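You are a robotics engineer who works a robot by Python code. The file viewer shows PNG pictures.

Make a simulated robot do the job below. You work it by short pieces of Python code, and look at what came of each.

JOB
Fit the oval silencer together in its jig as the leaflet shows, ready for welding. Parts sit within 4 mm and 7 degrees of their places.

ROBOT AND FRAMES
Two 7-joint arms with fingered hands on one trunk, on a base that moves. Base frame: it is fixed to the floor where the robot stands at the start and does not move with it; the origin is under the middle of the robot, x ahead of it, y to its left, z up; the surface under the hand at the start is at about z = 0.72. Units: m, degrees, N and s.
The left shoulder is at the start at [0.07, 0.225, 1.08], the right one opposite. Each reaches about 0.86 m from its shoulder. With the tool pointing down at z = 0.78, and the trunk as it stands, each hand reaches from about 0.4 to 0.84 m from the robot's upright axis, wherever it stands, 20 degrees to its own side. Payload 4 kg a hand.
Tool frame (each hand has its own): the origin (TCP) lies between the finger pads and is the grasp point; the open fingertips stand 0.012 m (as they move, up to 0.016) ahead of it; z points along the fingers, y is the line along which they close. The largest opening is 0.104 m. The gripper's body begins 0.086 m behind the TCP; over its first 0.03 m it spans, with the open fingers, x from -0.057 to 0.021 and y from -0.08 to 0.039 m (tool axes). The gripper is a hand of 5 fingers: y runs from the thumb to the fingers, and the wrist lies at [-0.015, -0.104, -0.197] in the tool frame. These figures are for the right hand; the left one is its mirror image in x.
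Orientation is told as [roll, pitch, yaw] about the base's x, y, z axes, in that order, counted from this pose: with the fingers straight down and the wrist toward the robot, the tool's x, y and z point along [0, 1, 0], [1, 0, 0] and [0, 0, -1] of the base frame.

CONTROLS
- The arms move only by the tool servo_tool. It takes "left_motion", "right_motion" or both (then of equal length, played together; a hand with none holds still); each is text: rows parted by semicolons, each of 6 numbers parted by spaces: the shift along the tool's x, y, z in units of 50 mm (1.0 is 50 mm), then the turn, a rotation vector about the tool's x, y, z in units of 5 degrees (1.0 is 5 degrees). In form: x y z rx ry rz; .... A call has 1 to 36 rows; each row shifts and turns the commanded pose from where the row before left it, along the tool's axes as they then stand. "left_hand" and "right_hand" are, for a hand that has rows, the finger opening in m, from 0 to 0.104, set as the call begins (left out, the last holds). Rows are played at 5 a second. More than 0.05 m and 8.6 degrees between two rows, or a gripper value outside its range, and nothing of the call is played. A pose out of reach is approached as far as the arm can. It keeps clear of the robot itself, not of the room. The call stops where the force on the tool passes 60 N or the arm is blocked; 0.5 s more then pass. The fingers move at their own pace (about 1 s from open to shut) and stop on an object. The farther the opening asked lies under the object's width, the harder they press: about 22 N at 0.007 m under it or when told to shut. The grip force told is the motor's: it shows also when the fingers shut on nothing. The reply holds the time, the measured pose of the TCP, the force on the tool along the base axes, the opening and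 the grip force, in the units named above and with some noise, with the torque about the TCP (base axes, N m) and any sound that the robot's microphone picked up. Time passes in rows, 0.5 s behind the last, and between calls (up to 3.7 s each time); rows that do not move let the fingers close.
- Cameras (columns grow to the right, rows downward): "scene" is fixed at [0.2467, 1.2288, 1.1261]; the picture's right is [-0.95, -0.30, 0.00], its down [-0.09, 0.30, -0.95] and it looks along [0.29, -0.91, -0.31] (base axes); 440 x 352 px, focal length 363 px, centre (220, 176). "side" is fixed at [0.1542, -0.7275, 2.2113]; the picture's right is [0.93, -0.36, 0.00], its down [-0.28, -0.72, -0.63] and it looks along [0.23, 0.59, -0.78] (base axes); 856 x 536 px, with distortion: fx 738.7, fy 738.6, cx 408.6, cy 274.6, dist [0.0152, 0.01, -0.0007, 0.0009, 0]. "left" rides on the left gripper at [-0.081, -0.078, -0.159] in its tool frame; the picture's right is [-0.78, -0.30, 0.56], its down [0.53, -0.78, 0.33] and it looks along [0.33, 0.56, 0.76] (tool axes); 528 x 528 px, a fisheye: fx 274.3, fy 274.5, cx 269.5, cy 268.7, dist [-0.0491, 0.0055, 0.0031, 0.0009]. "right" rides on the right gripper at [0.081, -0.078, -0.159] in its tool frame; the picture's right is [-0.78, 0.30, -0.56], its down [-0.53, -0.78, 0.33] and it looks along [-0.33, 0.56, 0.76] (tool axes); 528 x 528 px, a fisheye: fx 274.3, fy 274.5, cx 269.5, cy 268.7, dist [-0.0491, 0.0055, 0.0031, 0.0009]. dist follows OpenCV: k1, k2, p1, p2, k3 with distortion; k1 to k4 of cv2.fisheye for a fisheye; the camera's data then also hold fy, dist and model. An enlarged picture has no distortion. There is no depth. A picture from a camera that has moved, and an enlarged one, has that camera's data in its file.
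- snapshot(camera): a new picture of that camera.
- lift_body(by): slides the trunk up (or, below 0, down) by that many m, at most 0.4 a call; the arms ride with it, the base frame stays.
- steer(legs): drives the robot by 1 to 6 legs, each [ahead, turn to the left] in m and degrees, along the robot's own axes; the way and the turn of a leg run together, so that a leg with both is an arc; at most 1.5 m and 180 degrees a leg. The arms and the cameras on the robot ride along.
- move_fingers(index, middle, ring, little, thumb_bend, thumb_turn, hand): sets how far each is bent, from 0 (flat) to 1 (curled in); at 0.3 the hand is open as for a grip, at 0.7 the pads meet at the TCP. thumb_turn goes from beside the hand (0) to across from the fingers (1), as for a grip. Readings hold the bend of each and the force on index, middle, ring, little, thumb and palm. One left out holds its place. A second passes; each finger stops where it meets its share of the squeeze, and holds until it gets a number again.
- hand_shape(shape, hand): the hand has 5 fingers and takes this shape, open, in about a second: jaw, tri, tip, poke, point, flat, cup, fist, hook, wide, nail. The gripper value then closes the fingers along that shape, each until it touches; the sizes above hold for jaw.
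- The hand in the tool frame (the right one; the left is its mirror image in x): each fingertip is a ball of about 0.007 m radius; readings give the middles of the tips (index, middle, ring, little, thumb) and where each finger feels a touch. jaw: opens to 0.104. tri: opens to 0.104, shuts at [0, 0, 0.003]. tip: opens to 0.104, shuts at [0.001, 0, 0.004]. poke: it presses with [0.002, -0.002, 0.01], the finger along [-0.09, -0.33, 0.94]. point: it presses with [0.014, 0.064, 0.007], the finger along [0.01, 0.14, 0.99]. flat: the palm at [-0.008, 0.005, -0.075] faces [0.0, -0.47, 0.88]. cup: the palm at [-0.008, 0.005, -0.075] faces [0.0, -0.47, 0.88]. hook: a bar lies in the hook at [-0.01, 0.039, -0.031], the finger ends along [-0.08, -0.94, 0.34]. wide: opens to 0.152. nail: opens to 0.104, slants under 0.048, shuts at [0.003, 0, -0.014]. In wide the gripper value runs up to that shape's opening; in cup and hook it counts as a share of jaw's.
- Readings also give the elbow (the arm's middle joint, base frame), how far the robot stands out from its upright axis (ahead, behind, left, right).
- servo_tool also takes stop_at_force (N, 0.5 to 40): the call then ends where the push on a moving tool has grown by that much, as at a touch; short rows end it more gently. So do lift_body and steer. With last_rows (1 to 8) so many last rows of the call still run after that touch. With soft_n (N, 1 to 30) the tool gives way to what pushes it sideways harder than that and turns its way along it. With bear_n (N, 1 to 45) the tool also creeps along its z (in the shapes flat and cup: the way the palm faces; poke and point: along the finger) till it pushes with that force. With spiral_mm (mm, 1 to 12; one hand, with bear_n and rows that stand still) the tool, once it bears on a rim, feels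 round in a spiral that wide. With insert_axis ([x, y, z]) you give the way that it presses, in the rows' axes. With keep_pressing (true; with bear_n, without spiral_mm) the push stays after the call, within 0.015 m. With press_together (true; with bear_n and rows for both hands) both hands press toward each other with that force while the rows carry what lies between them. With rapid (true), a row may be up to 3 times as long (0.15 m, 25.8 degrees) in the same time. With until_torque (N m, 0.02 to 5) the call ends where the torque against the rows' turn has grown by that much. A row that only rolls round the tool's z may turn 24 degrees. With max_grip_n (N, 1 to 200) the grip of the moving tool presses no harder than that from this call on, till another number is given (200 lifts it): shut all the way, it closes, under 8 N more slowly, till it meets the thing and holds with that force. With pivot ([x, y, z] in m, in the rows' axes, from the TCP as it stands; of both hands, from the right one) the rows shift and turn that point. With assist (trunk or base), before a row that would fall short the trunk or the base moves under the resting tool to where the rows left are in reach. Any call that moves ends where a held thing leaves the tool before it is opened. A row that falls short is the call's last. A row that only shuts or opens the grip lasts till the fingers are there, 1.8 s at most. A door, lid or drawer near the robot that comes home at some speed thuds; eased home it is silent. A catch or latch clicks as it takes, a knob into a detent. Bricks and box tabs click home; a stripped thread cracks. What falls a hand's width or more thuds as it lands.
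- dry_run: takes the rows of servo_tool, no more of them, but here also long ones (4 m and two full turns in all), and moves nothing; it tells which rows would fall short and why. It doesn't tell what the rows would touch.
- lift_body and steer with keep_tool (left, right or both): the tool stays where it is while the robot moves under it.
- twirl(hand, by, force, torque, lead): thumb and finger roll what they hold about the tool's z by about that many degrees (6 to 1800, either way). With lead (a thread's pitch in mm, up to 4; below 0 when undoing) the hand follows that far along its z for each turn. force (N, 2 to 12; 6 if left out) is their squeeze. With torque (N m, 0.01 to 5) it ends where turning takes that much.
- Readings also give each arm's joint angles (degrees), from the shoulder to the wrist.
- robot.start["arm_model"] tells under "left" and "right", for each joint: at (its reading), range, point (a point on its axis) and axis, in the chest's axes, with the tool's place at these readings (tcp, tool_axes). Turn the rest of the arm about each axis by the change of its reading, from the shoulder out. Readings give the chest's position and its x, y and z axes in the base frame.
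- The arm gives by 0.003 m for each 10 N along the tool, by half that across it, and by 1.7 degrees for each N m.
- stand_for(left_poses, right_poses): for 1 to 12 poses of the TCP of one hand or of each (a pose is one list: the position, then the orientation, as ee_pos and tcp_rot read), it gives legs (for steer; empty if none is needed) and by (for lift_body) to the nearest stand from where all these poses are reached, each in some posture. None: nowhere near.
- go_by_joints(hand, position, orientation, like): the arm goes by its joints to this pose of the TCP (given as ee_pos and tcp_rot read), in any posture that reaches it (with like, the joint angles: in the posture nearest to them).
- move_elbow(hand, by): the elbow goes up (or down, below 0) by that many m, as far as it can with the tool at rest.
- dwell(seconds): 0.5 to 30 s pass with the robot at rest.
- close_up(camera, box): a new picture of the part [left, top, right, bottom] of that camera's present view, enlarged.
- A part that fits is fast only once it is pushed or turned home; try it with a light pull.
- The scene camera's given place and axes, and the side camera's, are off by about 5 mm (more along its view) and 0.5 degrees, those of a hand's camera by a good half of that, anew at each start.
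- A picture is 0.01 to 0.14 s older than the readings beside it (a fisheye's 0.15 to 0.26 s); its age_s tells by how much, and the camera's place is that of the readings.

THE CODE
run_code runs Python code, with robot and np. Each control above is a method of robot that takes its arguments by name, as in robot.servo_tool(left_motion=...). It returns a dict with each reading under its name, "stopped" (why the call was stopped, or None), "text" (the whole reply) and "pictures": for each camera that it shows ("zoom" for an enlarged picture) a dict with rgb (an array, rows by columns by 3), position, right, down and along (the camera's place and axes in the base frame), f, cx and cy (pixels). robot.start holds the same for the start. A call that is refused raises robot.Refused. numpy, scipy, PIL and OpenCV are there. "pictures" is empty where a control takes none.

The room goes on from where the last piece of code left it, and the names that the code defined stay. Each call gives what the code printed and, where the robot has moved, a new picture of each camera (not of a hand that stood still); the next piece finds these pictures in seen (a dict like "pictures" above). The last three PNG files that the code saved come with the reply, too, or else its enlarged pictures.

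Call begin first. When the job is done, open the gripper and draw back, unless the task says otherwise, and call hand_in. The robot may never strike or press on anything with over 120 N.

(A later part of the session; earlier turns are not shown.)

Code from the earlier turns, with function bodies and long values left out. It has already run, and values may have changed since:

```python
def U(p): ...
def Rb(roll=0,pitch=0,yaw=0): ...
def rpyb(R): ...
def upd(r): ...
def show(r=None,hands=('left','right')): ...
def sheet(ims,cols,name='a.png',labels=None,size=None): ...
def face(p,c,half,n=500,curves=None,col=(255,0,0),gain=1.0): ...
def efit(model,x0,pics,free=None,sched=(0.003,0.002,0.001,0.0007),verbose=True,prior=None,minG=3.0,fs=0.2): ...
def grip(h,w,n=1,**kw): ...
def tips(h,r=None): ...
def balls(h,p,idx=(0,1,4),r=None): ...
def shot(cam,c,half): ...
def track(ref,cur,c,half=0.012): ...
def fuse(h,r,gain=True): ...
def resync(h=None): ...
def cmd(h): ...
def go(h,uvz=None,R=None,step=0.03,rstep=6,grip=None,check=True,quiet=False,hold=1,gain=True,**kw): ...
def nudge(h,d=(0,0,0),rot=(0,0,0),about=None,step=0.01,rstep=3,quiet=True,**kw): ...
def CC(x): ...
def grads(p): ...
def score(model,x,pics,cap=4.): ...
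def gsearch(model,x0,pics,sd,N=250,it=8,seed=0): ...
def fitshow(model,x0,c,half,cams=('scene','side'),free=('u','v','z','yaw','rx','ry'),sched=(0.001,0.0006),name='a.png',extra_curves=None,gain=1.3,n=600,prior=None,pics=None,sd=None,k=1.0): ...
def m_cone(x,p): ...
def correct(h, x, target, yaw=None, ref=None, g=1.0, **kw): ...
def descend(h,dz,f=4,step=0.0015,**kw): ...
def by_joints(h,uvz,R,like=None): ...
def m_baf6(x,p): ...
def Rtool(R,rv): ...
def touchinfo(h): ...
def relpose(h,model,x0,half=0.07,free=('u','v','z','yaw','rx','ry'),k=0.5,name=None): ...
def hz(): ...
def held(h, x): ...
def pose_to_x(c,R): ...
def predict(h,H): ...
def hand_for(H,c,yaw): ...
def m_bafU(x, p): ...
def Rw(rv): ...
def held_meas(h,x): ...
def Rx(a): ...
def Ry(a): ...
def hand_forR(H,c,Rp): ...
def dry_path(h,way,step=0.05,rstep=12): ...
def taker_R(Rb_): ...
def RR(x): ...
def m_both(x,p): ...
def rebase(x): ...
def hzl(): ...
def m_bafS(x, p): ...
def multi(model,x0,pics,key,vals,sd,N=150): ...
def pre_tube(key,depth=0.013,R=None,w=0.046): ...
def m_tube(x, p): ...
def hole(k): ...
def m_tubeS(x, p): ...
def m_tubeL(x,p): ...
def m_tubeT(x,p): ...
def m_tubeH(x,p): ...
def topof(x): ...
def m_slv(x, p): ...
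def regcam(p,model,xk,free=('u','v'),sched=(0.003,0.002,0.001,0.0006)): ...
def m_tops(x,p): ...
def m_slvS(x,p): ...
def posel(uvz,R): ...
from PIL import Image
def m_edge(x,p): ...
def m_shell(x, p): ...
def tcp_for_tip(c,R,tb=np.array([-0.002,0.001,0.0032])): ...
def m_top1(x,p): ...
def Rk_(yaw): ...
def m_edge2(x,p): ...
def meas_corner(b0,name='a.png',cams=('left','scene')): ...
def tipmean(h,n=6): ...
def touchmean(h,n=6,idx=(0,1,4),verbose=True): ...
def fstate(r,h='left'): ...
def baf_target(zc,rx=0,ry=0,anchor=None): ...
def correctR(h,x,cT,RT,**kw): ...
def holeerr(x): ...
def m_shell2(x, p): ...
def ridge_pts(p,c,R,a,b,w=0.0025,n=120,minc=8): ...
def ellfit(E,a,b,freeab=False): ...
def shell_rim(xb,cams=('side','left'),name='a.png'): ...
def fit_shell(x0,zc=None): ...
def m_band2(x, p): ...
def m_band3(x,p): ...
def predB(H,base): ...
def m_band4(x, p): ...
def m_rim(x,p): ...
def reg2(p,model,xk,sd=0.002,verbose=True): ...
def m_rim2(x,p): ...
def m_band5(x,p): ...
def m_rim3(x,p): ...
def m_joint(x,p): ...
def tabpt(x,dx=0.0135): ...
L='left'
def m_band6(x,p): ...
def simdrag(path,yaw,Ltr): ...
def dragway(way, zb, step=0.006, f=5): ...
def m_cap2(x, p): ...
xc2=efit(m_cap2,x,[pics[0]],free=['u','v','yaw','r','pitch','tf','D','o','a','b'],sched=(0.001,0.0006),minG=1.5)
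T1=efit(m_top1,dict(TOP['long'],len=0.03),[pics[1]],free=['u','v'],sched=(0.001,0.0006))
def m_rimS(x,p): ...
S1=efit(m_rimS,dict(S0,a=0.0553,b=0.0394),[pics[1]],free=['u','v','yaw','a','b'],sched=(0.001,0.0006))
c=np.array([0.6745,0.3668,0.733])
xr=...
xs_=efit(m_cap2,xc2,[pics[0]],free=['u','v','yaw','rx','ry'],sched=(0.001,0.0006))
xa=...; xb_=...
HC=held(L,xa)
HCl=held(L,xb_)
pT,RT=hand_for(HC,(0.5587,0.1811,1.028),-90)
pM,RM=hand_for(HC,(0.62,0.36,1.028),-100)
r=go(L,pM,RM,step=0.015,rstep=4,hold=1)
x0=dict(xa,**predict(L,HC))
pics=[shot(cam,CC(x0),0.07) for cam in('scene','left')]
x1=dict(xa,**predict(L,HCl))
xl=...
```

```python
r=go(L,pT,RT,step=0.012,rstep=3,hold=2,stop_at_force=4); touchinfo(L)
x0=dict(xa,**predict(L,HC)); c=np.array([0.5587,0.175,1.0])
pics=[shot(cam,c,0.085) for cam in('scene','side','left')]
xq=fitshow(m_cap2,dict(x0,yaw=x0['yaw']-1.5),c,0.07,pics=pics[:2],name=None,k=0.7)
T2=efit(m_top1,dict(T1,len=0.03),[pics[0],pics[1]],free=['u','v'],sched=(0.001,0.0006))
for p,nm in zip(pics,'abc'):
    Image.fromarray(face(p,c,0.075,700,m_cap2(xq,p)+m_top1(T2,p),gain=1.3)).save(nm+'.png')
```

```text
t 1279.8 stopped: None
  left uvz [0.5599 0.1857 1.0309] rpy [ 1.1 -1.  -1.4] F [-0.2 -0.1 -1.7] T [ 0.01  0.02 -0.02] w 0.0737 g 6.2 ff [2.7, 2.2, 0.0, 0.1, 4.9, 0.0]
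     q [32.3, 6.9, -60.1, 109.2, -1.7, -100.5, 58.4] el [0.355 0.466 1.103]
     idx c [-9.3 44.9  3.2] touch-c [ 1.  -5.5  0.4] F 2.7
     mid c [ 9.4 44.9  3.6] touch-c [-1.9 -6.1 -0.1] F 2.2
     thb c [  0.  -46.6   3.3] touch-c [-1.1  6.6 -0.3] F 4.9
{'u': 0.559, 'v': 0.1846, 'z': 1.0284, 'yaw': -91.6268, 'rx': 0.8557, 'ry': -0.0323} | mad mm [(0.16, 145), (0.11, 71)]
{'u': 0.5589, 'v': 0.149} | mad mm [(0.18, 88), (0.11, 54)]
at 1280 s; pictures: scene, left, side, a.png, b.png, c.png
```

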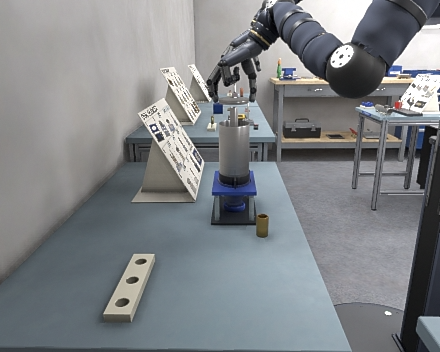

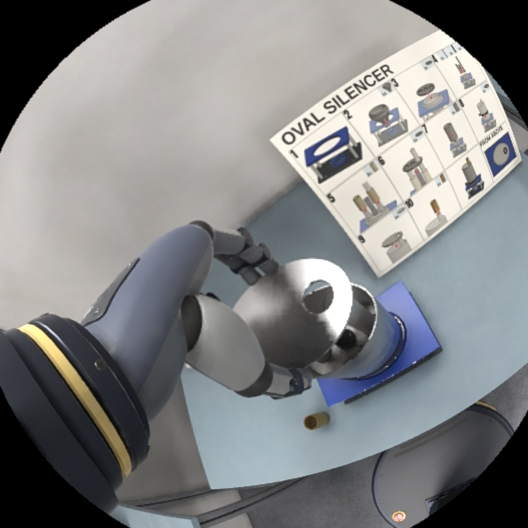

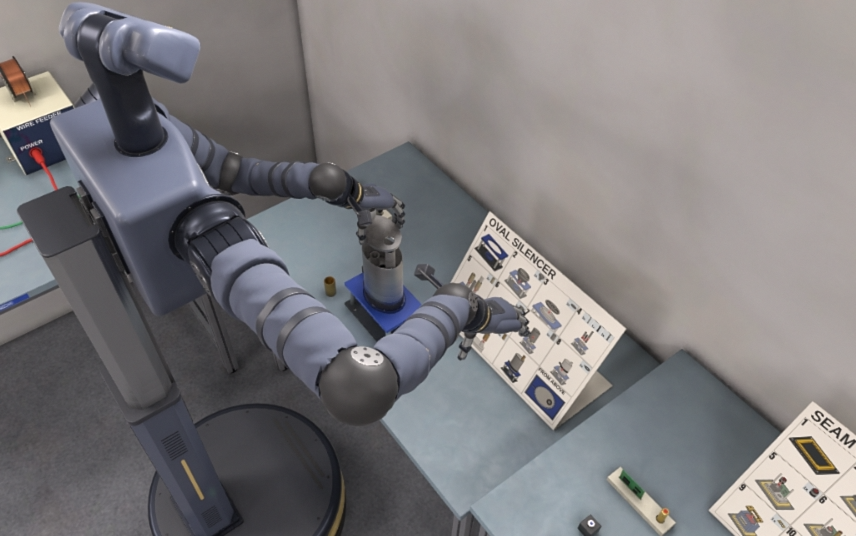

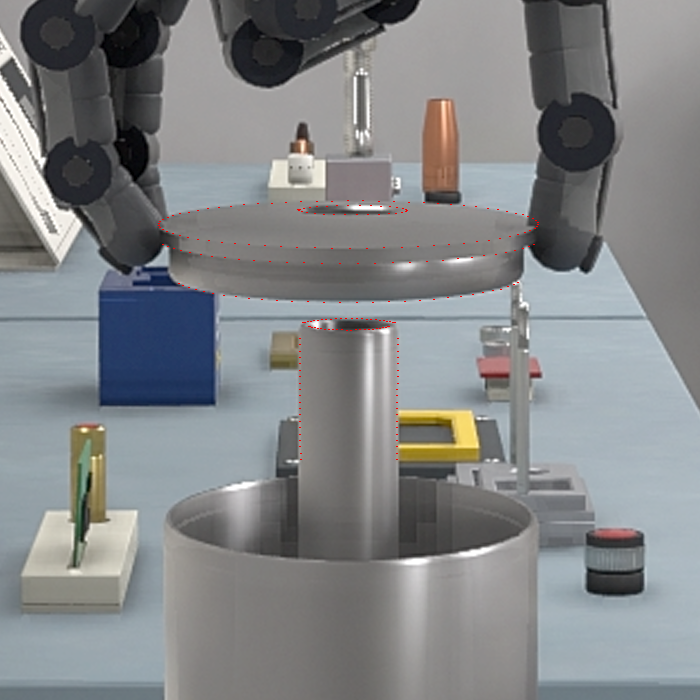

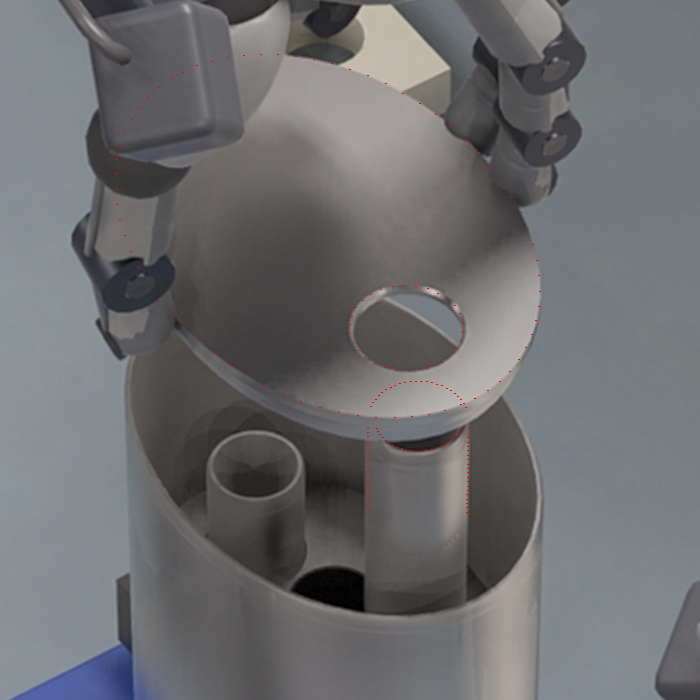

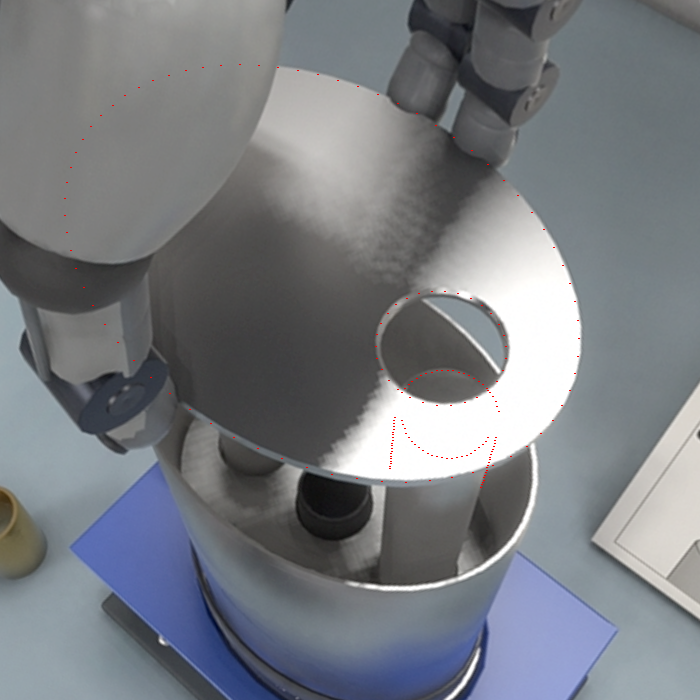

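```python
r=correct(L,xq,(0.5588,0.1811,1.022),yaw=-89.8,step=0.003,rstep=1,hold=0,stop_at_force=2)
r=nudge(L,(0,0,-0.0135),step=0.002,hold=2,stop_at_force=1.5); print(r['stopped']); show(r,(L,))
c=np.array([0.5587,0.168,1.0])
pics=[shot(cam,c,0.085) for cam in('scene','side','left')]
xq=fitshow(m_cap2,dict(xq,u=0.5588,v=0.1811,z=1.0085,yaw=-89.8,rx=0,ry=0),c,0.07,pics=pics[:2],name=None,k=0.4)
print('hole',CC(xq)+RR(xq)@[0.032,0,-0.003],'tube',CC(T2))
for p,nm in zip(pics,'abc'):
    Image.fromarray(face(p,c,0.065,700,m_cap2(xq,p)+m_top1(T2,p),gain=1.1)).save(nm+'.png')
```

```text
correct d mm [-0.2 -3.5 -6.4] rot [-0.86  0.02  1.83]
None
t 1285.0 stopped: None
  left uvz [0.559  0.1829 1.0111] rpy [ 0.1 -1.2  0.7] F [ 0.1  0.1 -1.6] T [ 0.01 -0.03  0.05] w 0.076 g 5.9 ff [2.7, 2.1, 0.1, 0.1, 4.7, 0.1]
     q [30.8, 7.0, -61.3, 107.1, -3.6, -97.9, 61.6] el [0.347 0.468 1.097]
{'u': 0.559, 'v': 0.1816, 'z': 1.0086, 'yaw': -89.0673, 'rx': -0.2896, 'ry': -0.5216} | mad mm [(0.13, 146), (0.12, 77)]
hole [0.5596 0.1495 1.0057] tube [0.5589 0.149  1.0023]
at 1285 s; pictures: scene, left, side, a.png, b.png, c.png
```

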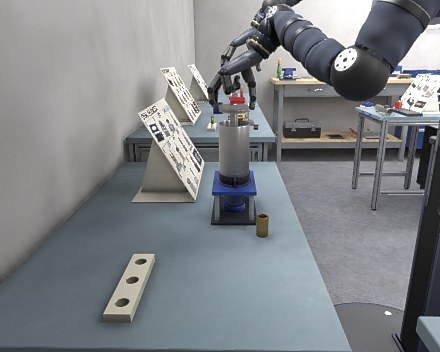

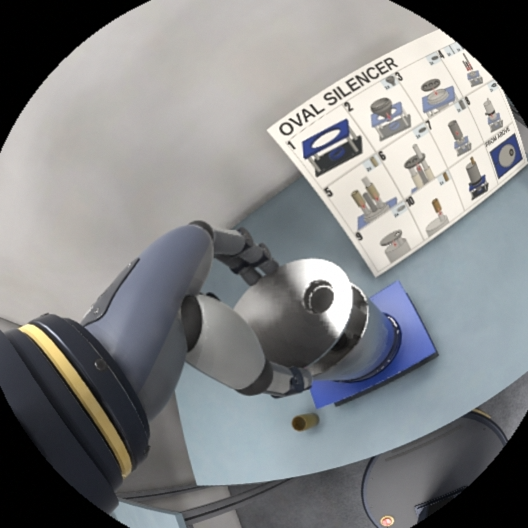

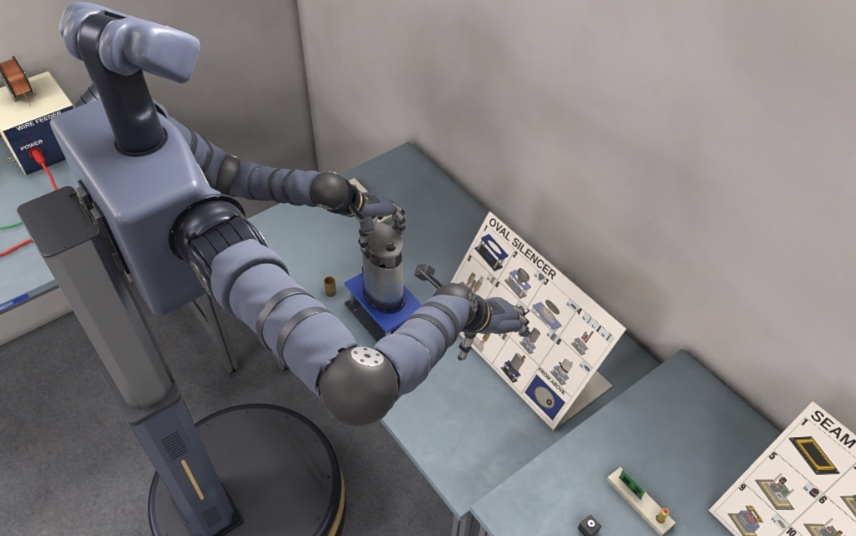

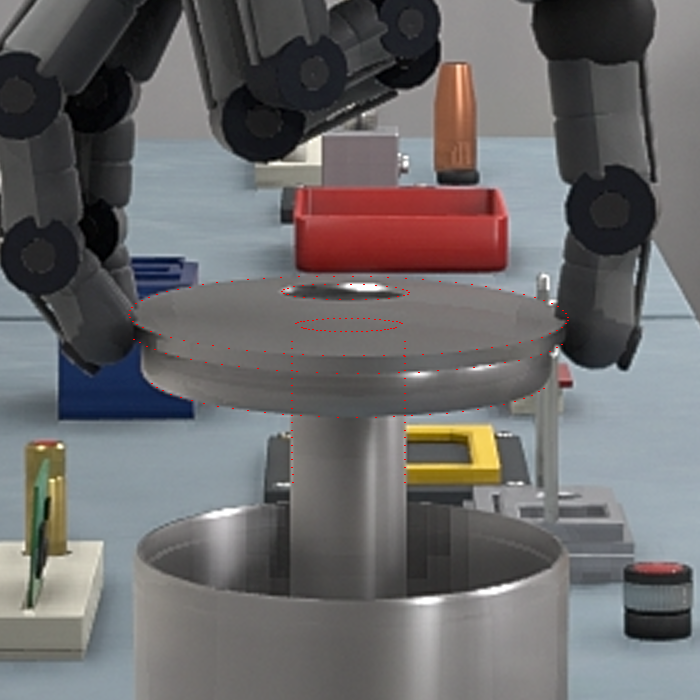

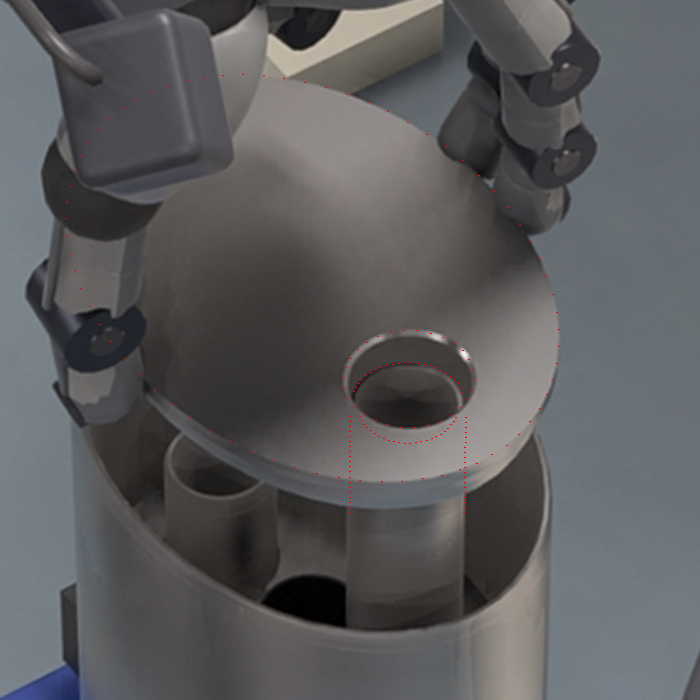

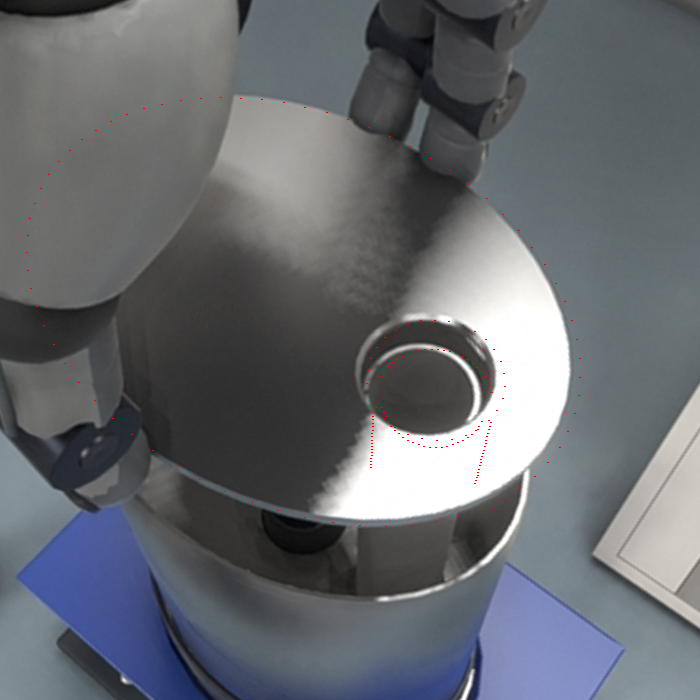

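```python
r=correct(L,xq,(0.5588,0.1810,1.0086),yaw=-89.8,step=0.001,rstep=1,hold=1)
st=descend(L,0.011,f=1.2,step=0.001); touchinfo(L)
c=np.array([0.5587,0.172,0.99])
pics=[shot(cam,c,0.085) for cam in('scene','side','left')]
xq=fitshow(m_cap2,dict(xq,u=0.5588,v=0.1811,z=0.9976,yaw=-89.8,rx=0,ry=0),c,0.07,pics=pics[:2],name=None,k=0.6)
print('hole',CC(xq)+RR(xq)@[0.032,0,-0.003],'tube',CC(T2))
for p,nm in zip(pics,'abc'):
    Image.fromarray(face(p,c,0.065,700,m_cap2(xq,p),gain=1.1)).save(nm+'.png')
```

```text
correct d mm [-0.2 -0.6  0. ] rot [ 0.29  0.52 -0.73]
stopped: None
t 1291.2 stopped: None
  left uvz [0.5598 0.1808 1.    ] rpy [-0.  -0.7  0.3] F [ 0.   0.2 -1.5] T [ 0.01 -0.01  0.01] w 0.0762 g 6.0 ff [2.9, 2.0, 0.0, 0.0, 4.6, 0.1]
     q [30.1, 7.1, -61.5, 105.7, -3.5, -96.2, 61.6] el [0.344 0.469 1.096]
     idx c [-8.7 44.9  3.1] touch-c [ 0.7 -5.7  1.1] F 2.9
     mid c [ 8.6 45.2  3.5] touch-c [-0.7 -6.3  0. ] F 2.0
     thb c [ -0.5 -46.2   3.2] touch-c [-0.9  5.9 -0.2] F 4.6
{'u': 0.5587, 'v': 0.1796, 'z': 0.9977, 'yaw': -89.6894, 'rx': -0.7403, 'ry': 0.076} | mad mm [(0.12, 140), (0.1, 69)]
hole [0.5588 0.1476 0.9951] tube [0.5589 0.149  1.0023]
at 1291 s; pictures: scene, left, side, a.png, b.png, c.png
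```

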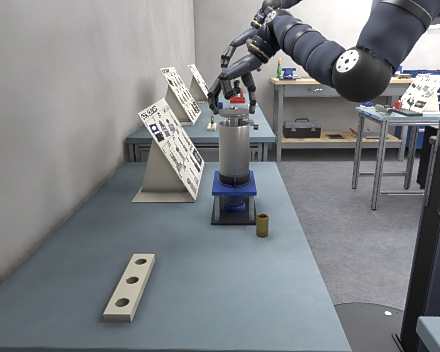

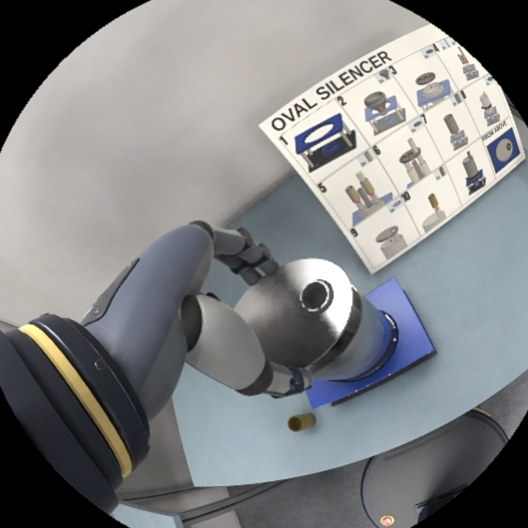

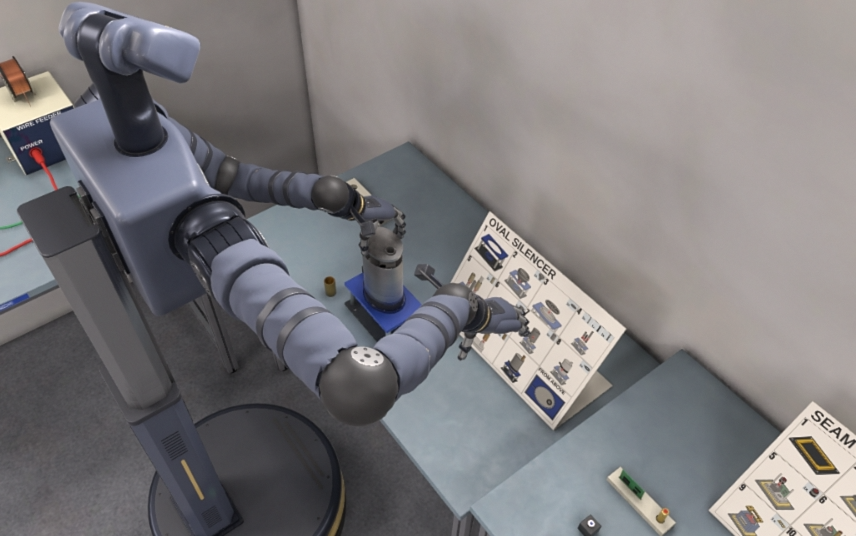

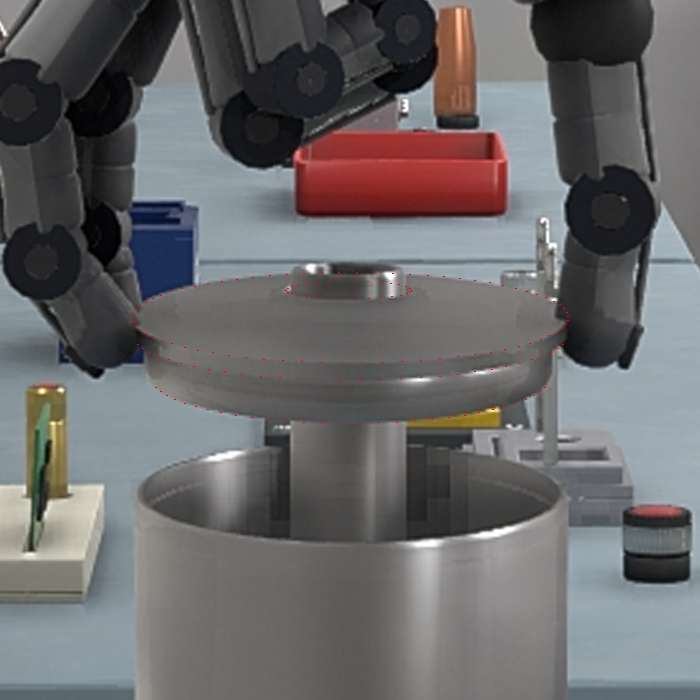

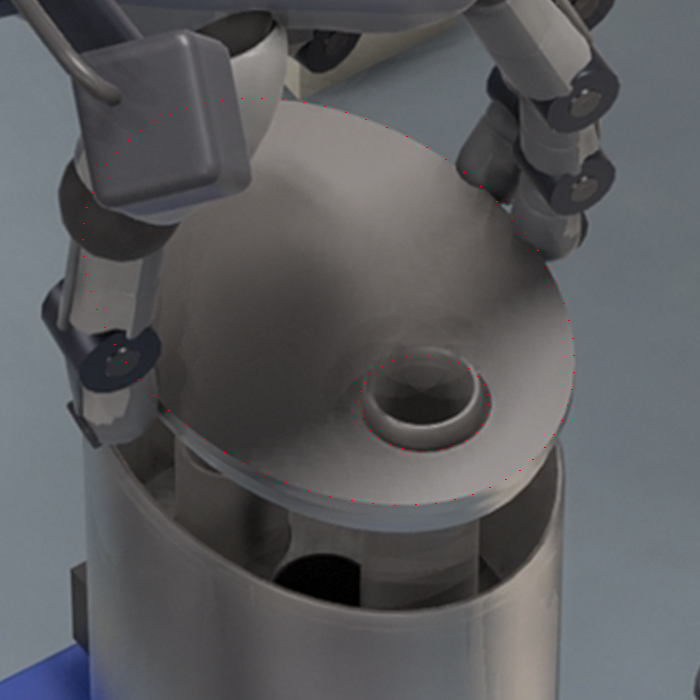

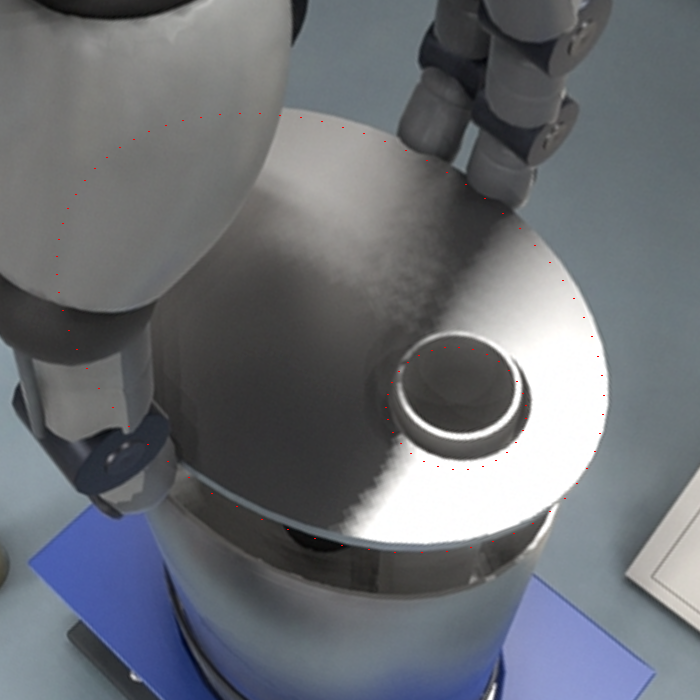

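```python
r=correct(L,xq,(0.5587,0.1810,0.996),yaw=-89.8,step=0.001,rstep=1,hold=0)
st=descend(L,0.018,f=1.2,step=0.002); touchinfo(L)
c=np.array([0.5587,0.178,0.975])
pics=[shot(cam,c,0.085) for cam in('scene','side','left')]
xq=fitshow(m_cap2,dict(xq,u=0.5588,v=0.1811,z=0.978,yaw=-89.8,rx=0,ry=0),c,0.07,pics=pics[:2],name=None,k=0.6)
def m_shl(x,p): return m_rim3(dict(x,near=0),p)[-2:]
S2=efit(m_shl,dict(S1,s0=0.012),pics[:2],free=['u','v'],sched=(0.001,0.0006))
for p,nm in zip(pics,'abc'):
    Image.fromarray(face(p,c,0.065,700,m_cap2(xq,p)+m_shl(S2,p),gain=1.1)).save(nm+'.png')
```

```text
correct d mm [ 0.   1.4 -1.7] rot [ 0.74 -0.08 -0.11]
stopped: None
t 1297.3 stopped: None
  left uvz [0.5596 0.1842 0.9797] rpy [ 1.2 -0.7 -0.3] F [ 0.1  0.5 -1.7] T [ 0.02 -0.01  0.01] w 0.0753 g 6.1 ff [2.8, 1.9, 0.0, 0.1, 4.8, 0.1]
     q [29.1, 7.5, -62.5, 103.5, -4.5, -93.6, 61.6] el [0.337 0.472 1.095]
     idx c [-8.9 43.9  4.1] touch-c [ 1.1 -5.2 -0.9] F 2.8
     mid c [10.  44.7  4.4] touch-c [-2.  -5.7 -0.7] F 1.9
     thb c [ -0.3 -45.4   3.8] touch-c [ 0.8  5.2 -0.7] F 4.8
{'u': 0.5587, 'v': 0.1817, 'z': 0.9777, 'yaw': -90.1301, 'rx': -0.1709, 'ry': 0.3739} | mad mm [(0.15, 119), (0.15, 68)]
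{'u': 0.5582, 'v': 0.1813} | mad mm [(0.36, 60), (0.07, 36)]
at 1297 s; pictures: scene, left, side, a.png, b.png, c.png
```

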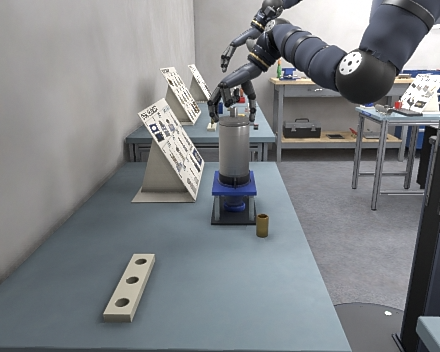

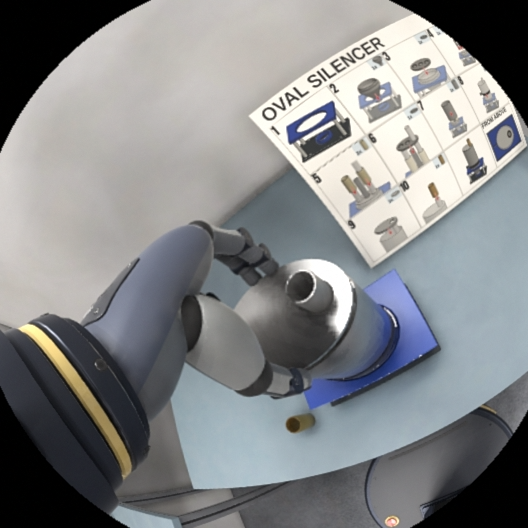

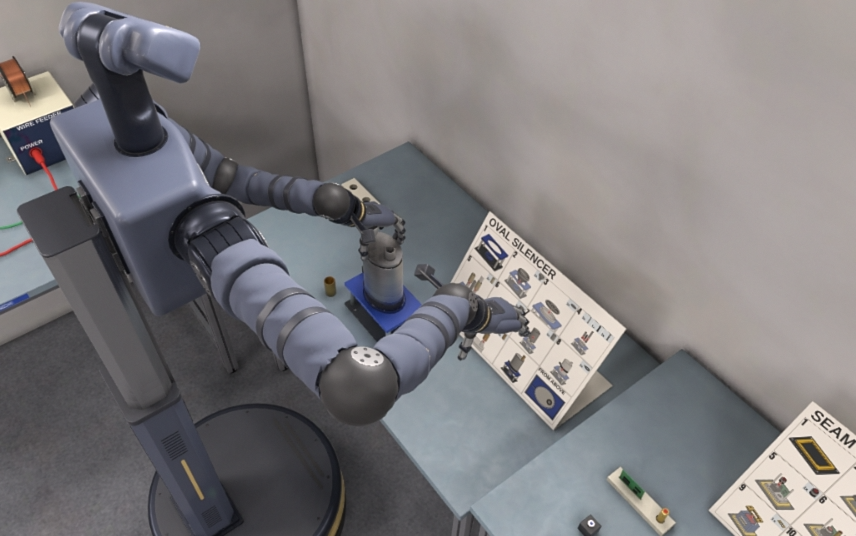

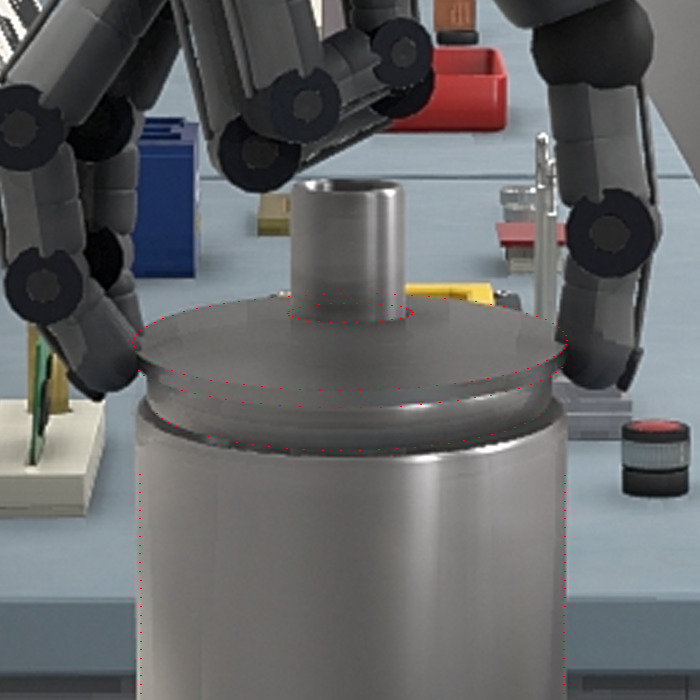

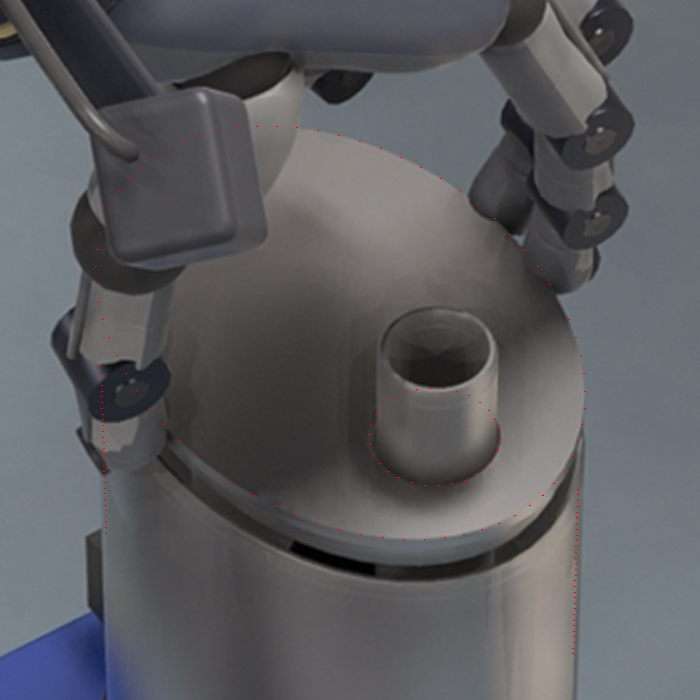

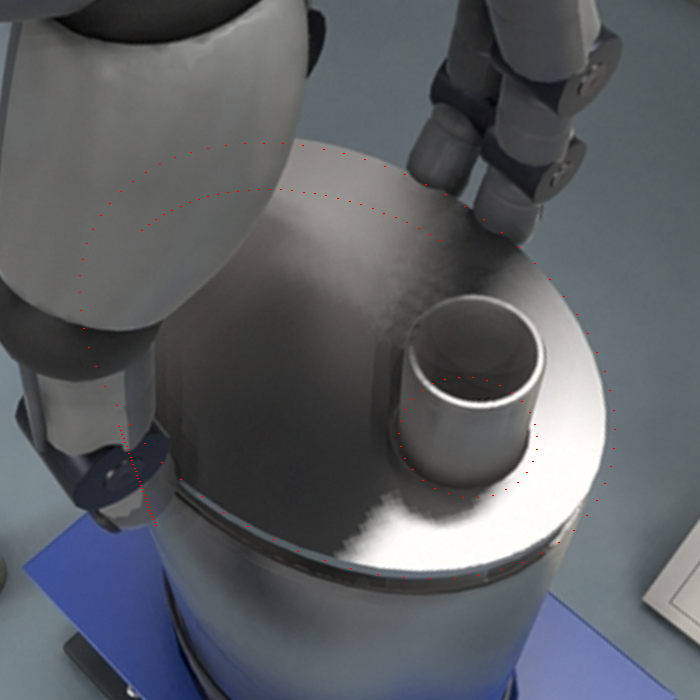

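```python
r=nudge(L,(0,-0.0004,0),hold=0)
st=descend(L,0.0095,f=1.5,step=0.0008); touchinfo(L)
pics=[shot(cam,c,0.085) for cam in('scene','side','left')]
xq=fitshow(m_cap2,dict(xq,u=0.5588,v=0.1811,z=0.9685,yaw=-89.8,rx=0,ry=0,low=()),c,0.07,pics=pics[:2],name=None,k=0.6)
for p,nm in zip(pics,'abc'):
    Image.fromarray(face(p,c,0.065,700,m_cap2(xq,p),gain=1.1)).save(nm+'.png')
```

```text
stopped: None
t 1303.2 stopped: None
  left uvz [0.5595 0.1835 0.9715] rpy [ 1.1 -0.7 -0.3] F [-0.4 -0.2 -0.6] T [-0.02  0.08  0.01] w 0.0767 g 6.1 ff [2.3, 1.9, 0.0, 0.0, 4.6, 0.1]
     q [28.5, 7.6, -62.7, 102.3, -5.0, -92.1, 62.0] el [0.337 0.471 1.091]
     idx c [-8.9 43.9  4.1] touch-c [ 0.5 -5.1 -0.6] F 2.3
     mid c [ 7.6 43.9  3.7] touch-c [-0.6 -5.2 -0.6] F 1.9
     thb c [ -0.3 -45.4   3.8] touch-c [-0.1  5.  -1.4] F 4.6
{'u': 0.5587, 'v': 0.1811, 'z': 0.9682, 'yaw': -90.3252, 'rx': 0.1098, 'ry': 0.2628} | mad mm [(0.13, 74), (0.1, 58)]
at 1303 s; pictures: scene, left, side, a.png, b.png, c.png
```

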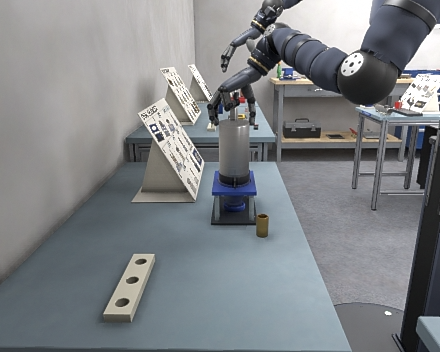

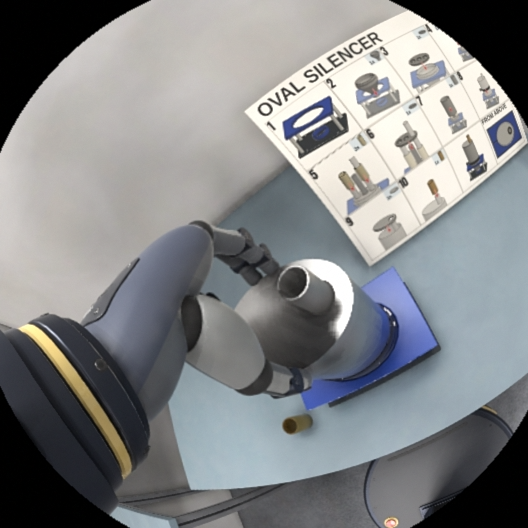

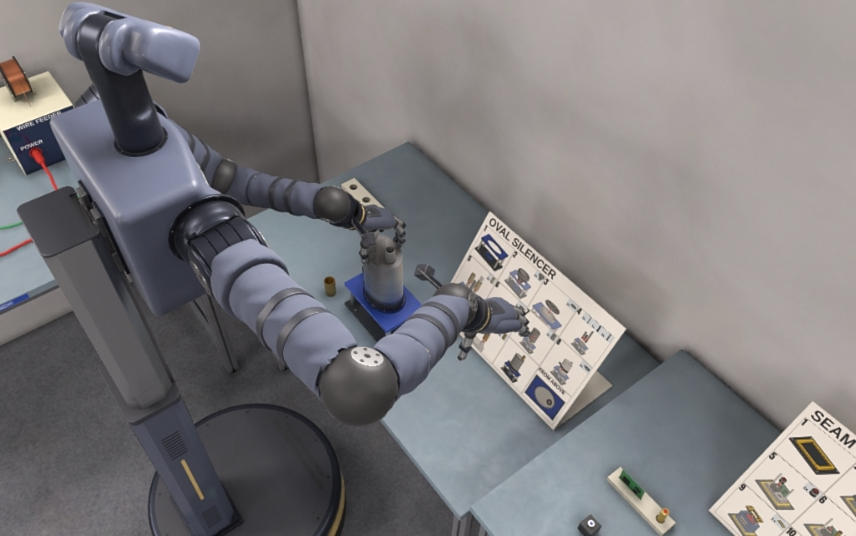

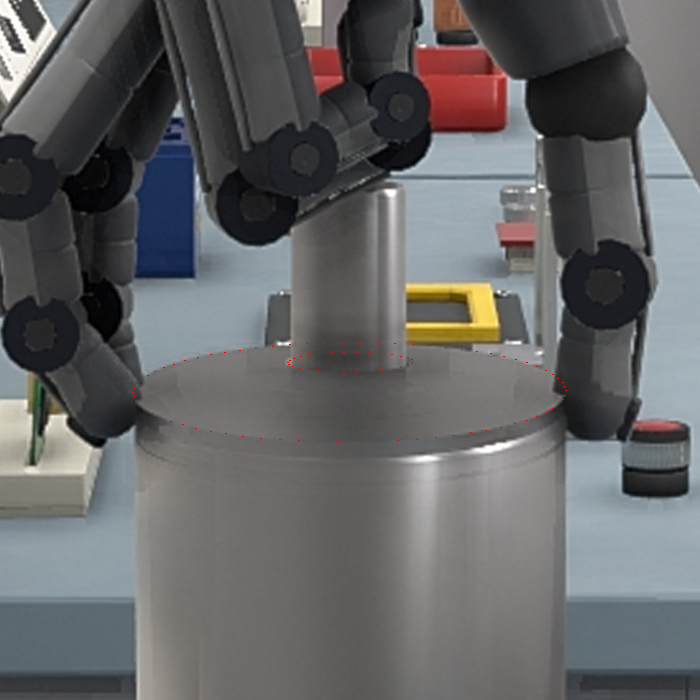

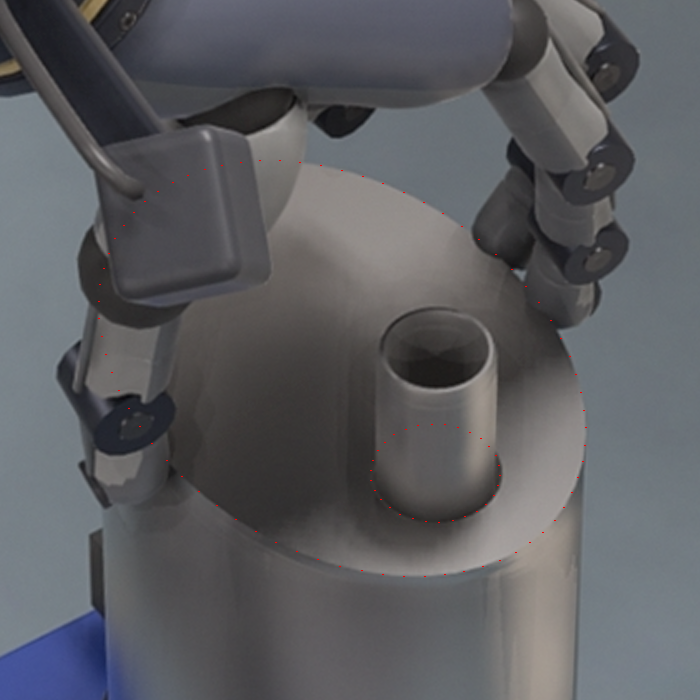

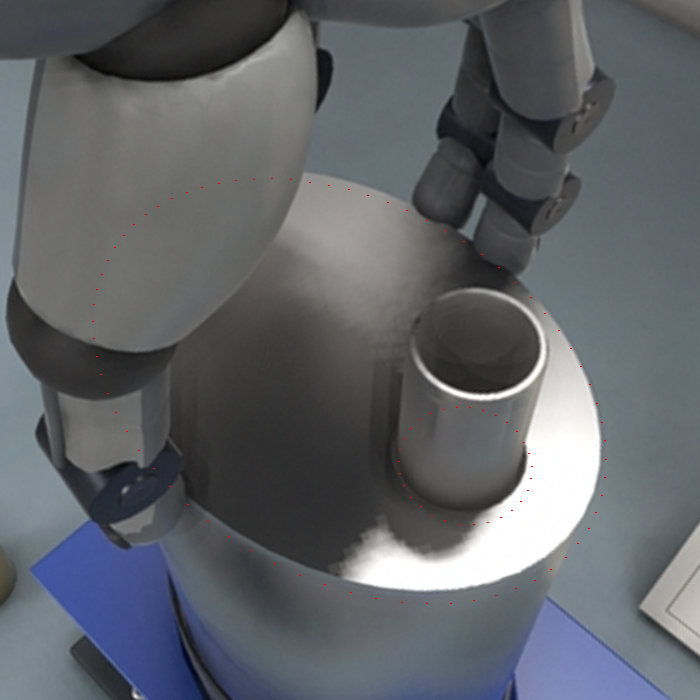

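```python
r=grip(L,0.100,n=5); show(r,(L,))
r=nudge(L,(0,0,0.03),step=0.005,hold=0,stop_at_force=2.5); print(r['stopped'])
r=go(L,(0.58,0.33,1.03),Rb(0,0,-10),step=0.02,quiet=True,hold=0)
r=go(L,(0.62,0.45,1.06),Rb(0,0,-10),step=0.025)
c=np.array([0.5587,0.175,0.978])
pics=[shot(cam,c,0.085) for cam in('scene','side')]
CAP=fitshow(m_cap2,xq,c,0.07,pics=pics,name=None,k=0.3)
T3=fitshow(m_top1,dict(T2,len=0.025),c,0.07,pics=pics,free=('u','v','z'),name=None,k=0.2)
sheet([face(p,c,0.065,600,m_cap2(CAP,p)+m_top1(T3,p),gain=1.1) for p in pics],2,'a.png')
ct=np.array([0.4914,0.3273,0.745])
pics=[shot(cam,ct,0.05) for cam in('scene','side','left')]
xt0={'u':0.4914,'v':0.3273,'z':0.719,'L':0.05,'ro':0.0143,'ri':0.0122,'top':0.003,'rx':0,'ry':0}
xt=efit(m_slv,gsearch(m_slv,xt0,pics[:2],{'u':0.001,'v':0.001}),pics[:2],free=['u','v','L','ro','ri'],sched=(0.001,0.0006))
sheet([face(p,ct,0.04,500,m_slv(xt,p),gain=1.4) for p in pics],3,'b.png')
```

```text
t 1311.3 stopped: None
  left uvz [0.5595 0.1833 0.9713] rpy [ 1.2 -0.8 -0.3] F [-0.1 -0.  -0.1] T [ 0.01 -0.03  0.02] w 0.0951 g 0.1 ff [0.0, 0.0, 0.1, 0.0, 0.0, 0.0]
     q [28.5, 7.6, -62.7, 102.2, -5.0, -92.0, 62.0] el [0.337 0.471 1.091]
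None
t 1316.9 stopped: None
  left uvz [0.6192 0.4503 1.0602] rpy [  0.2  -0.2 -10. ] F [-0.6  0.7 -0.3] T [-0.   -0.01 -0.02] w 0.0951 g 0.1 ff [0.0, 0.0, 0.0, 0.1, 0.1, 0.1]
     q [29.2, 48.9, -36.4, 116.6, 36.5, -74.4, 35.5] el [0.295 0.686 1.189]
{'u': 0.5588, 'v': 0.1814, 'z': 0.9682, 'yaw': -89.7739, 'rx': 0.0727, 'ry': 0.2003} | mad mm [(0.12, 84), (0.08, 90)]
{'u': 0.5587, 'v': 0.1494, 'z': 1.0022} | mad mm [(0.15, 88), (0.15, 88)]
{'u': 0.4914, 'v': 0.3271, 'L': 0.0502, 'ro': 0.0143, 'ri': 0.0121} | mad mm [(0.1, 120), (0.1, 110)]
at 1319 s; pictures: scene, left, side, a.png, b.png
```

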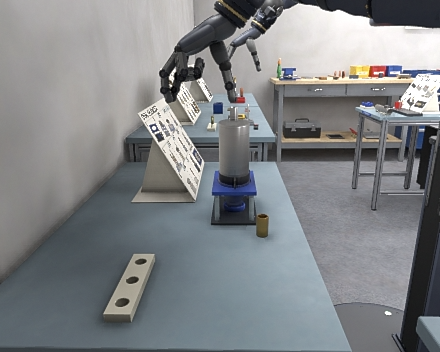

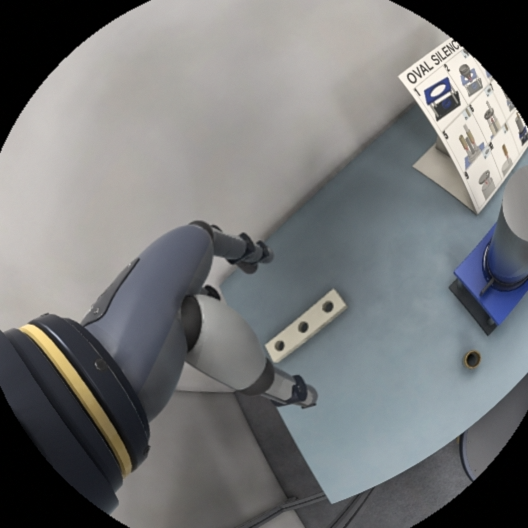

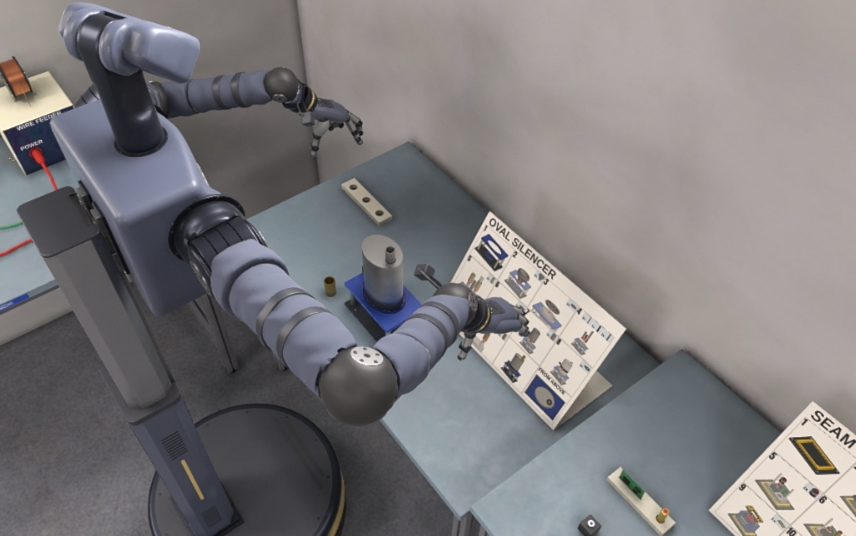

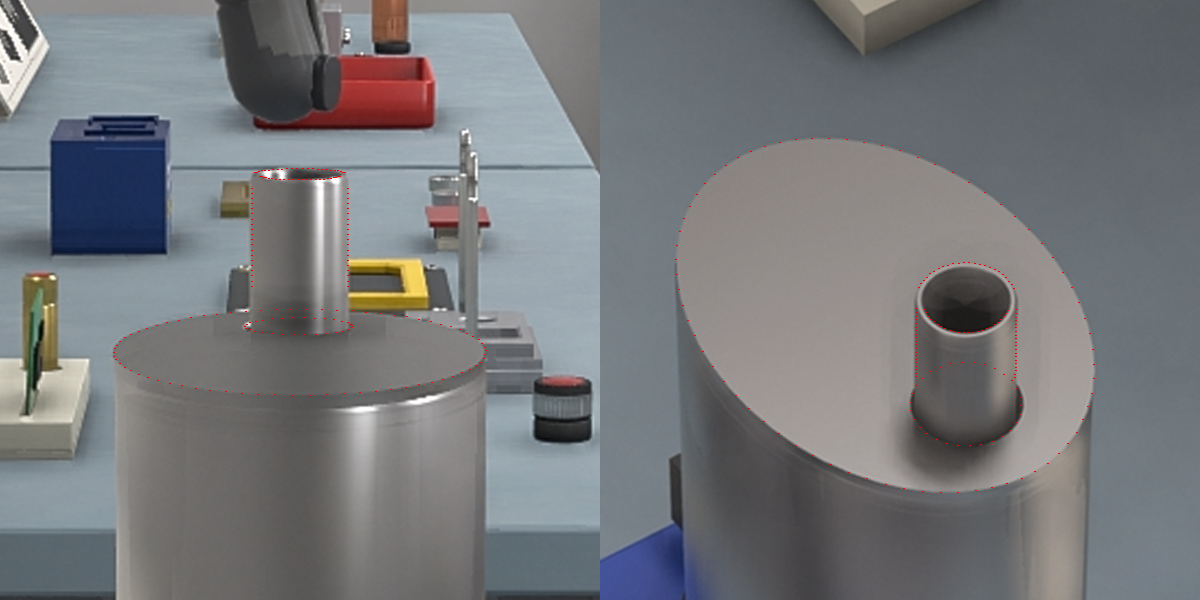

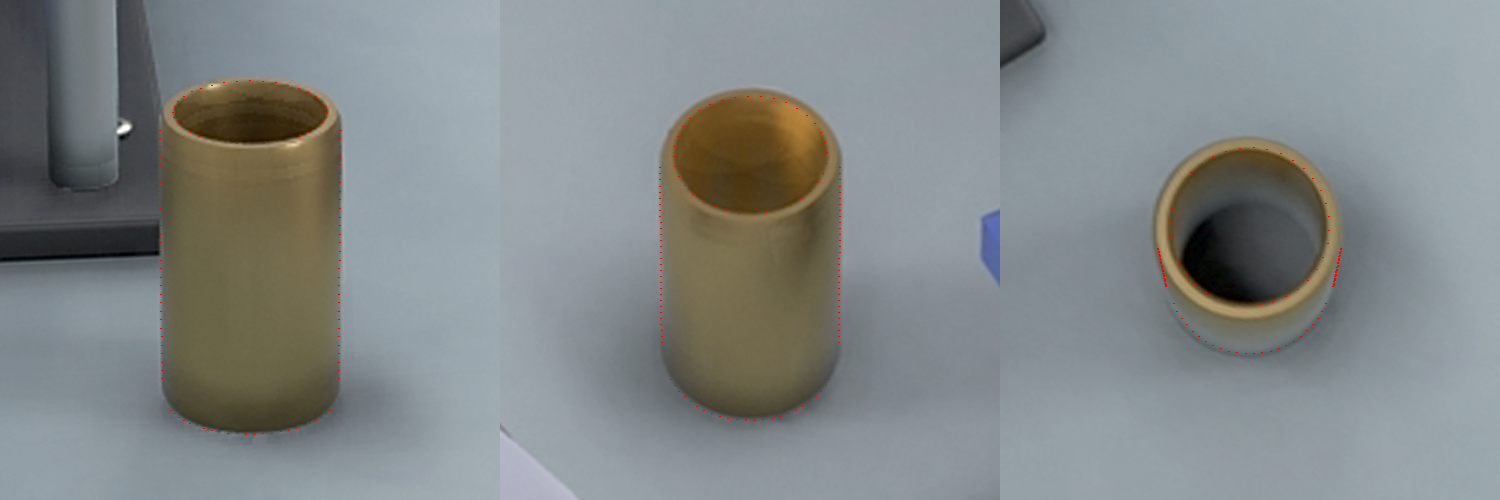

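```python
Rg=Rtool(Rb(0,0,0),[-1,0,0])
print(dry_path(L,[((0.4914,0.37,0.90),Rg),((0.4914,0.326,0.82),Rg),((0.4914,0.326,0.76),Rg),((0.4914,0.326,0.83),Rg),((0.51,0.34,1.06),Rb(0,0,-20)),((0.5587,0.149,1.055),Rb(0,0,-25)),((0.5587,0.149,1.008),Rb(0,0,-25))]))
r=go(L,(0.4914,0.37,0.90),Rg,step=0.03,grip=0.054,quiet=True,hold=0)
r=go(L,(0.4914,0.3258,0.81),Rg,step=0.015,hold=0,quiet=True,stop_at_force=4)
r=go(L,(0.4914,0.3258,0.782),Rg,step=0.006,hold=2,stop_at_force=3)
print(tips(L)*1000)
ct=np.array([0.4914,0.3273,0.765])
pics=[shot(cam,ct,0.06) for cam in('scene','side','left')]
sheet([face(p,ct,0.055,500,m_slv(xt,p)+balls(L,p),gain=1.4) for p in pics],3,'b.png')
```

```text
(21, 'every row is in reach')
t 1329.2 stopped: None
  left uvz [0.4926 0.3255 0.7818] rpy [-0.4 -1.3 -0.1] F [ 0.2 -0.3  0.2] T [-0.02  0.01 -0.03] w 0.054 g 0.0 ff [0.0, 0.0, 0.0, 0.1, 0.1, 0.0]
     q [2.6, 25.0, -53.8, 94.1, -18.8, -55.3, 67.3] el [0.194 0.572 1.072]
[[ -8.   34.5   3.7]
 [  9.4  34.6   3.7]
 [ 25.5  -7.  -55. ]
 [ 37.2  -8.4 -62. ]
 [  0.4 -34.8   3.3]]
at 1329 s; pictures: scene, left, side, b.png
```

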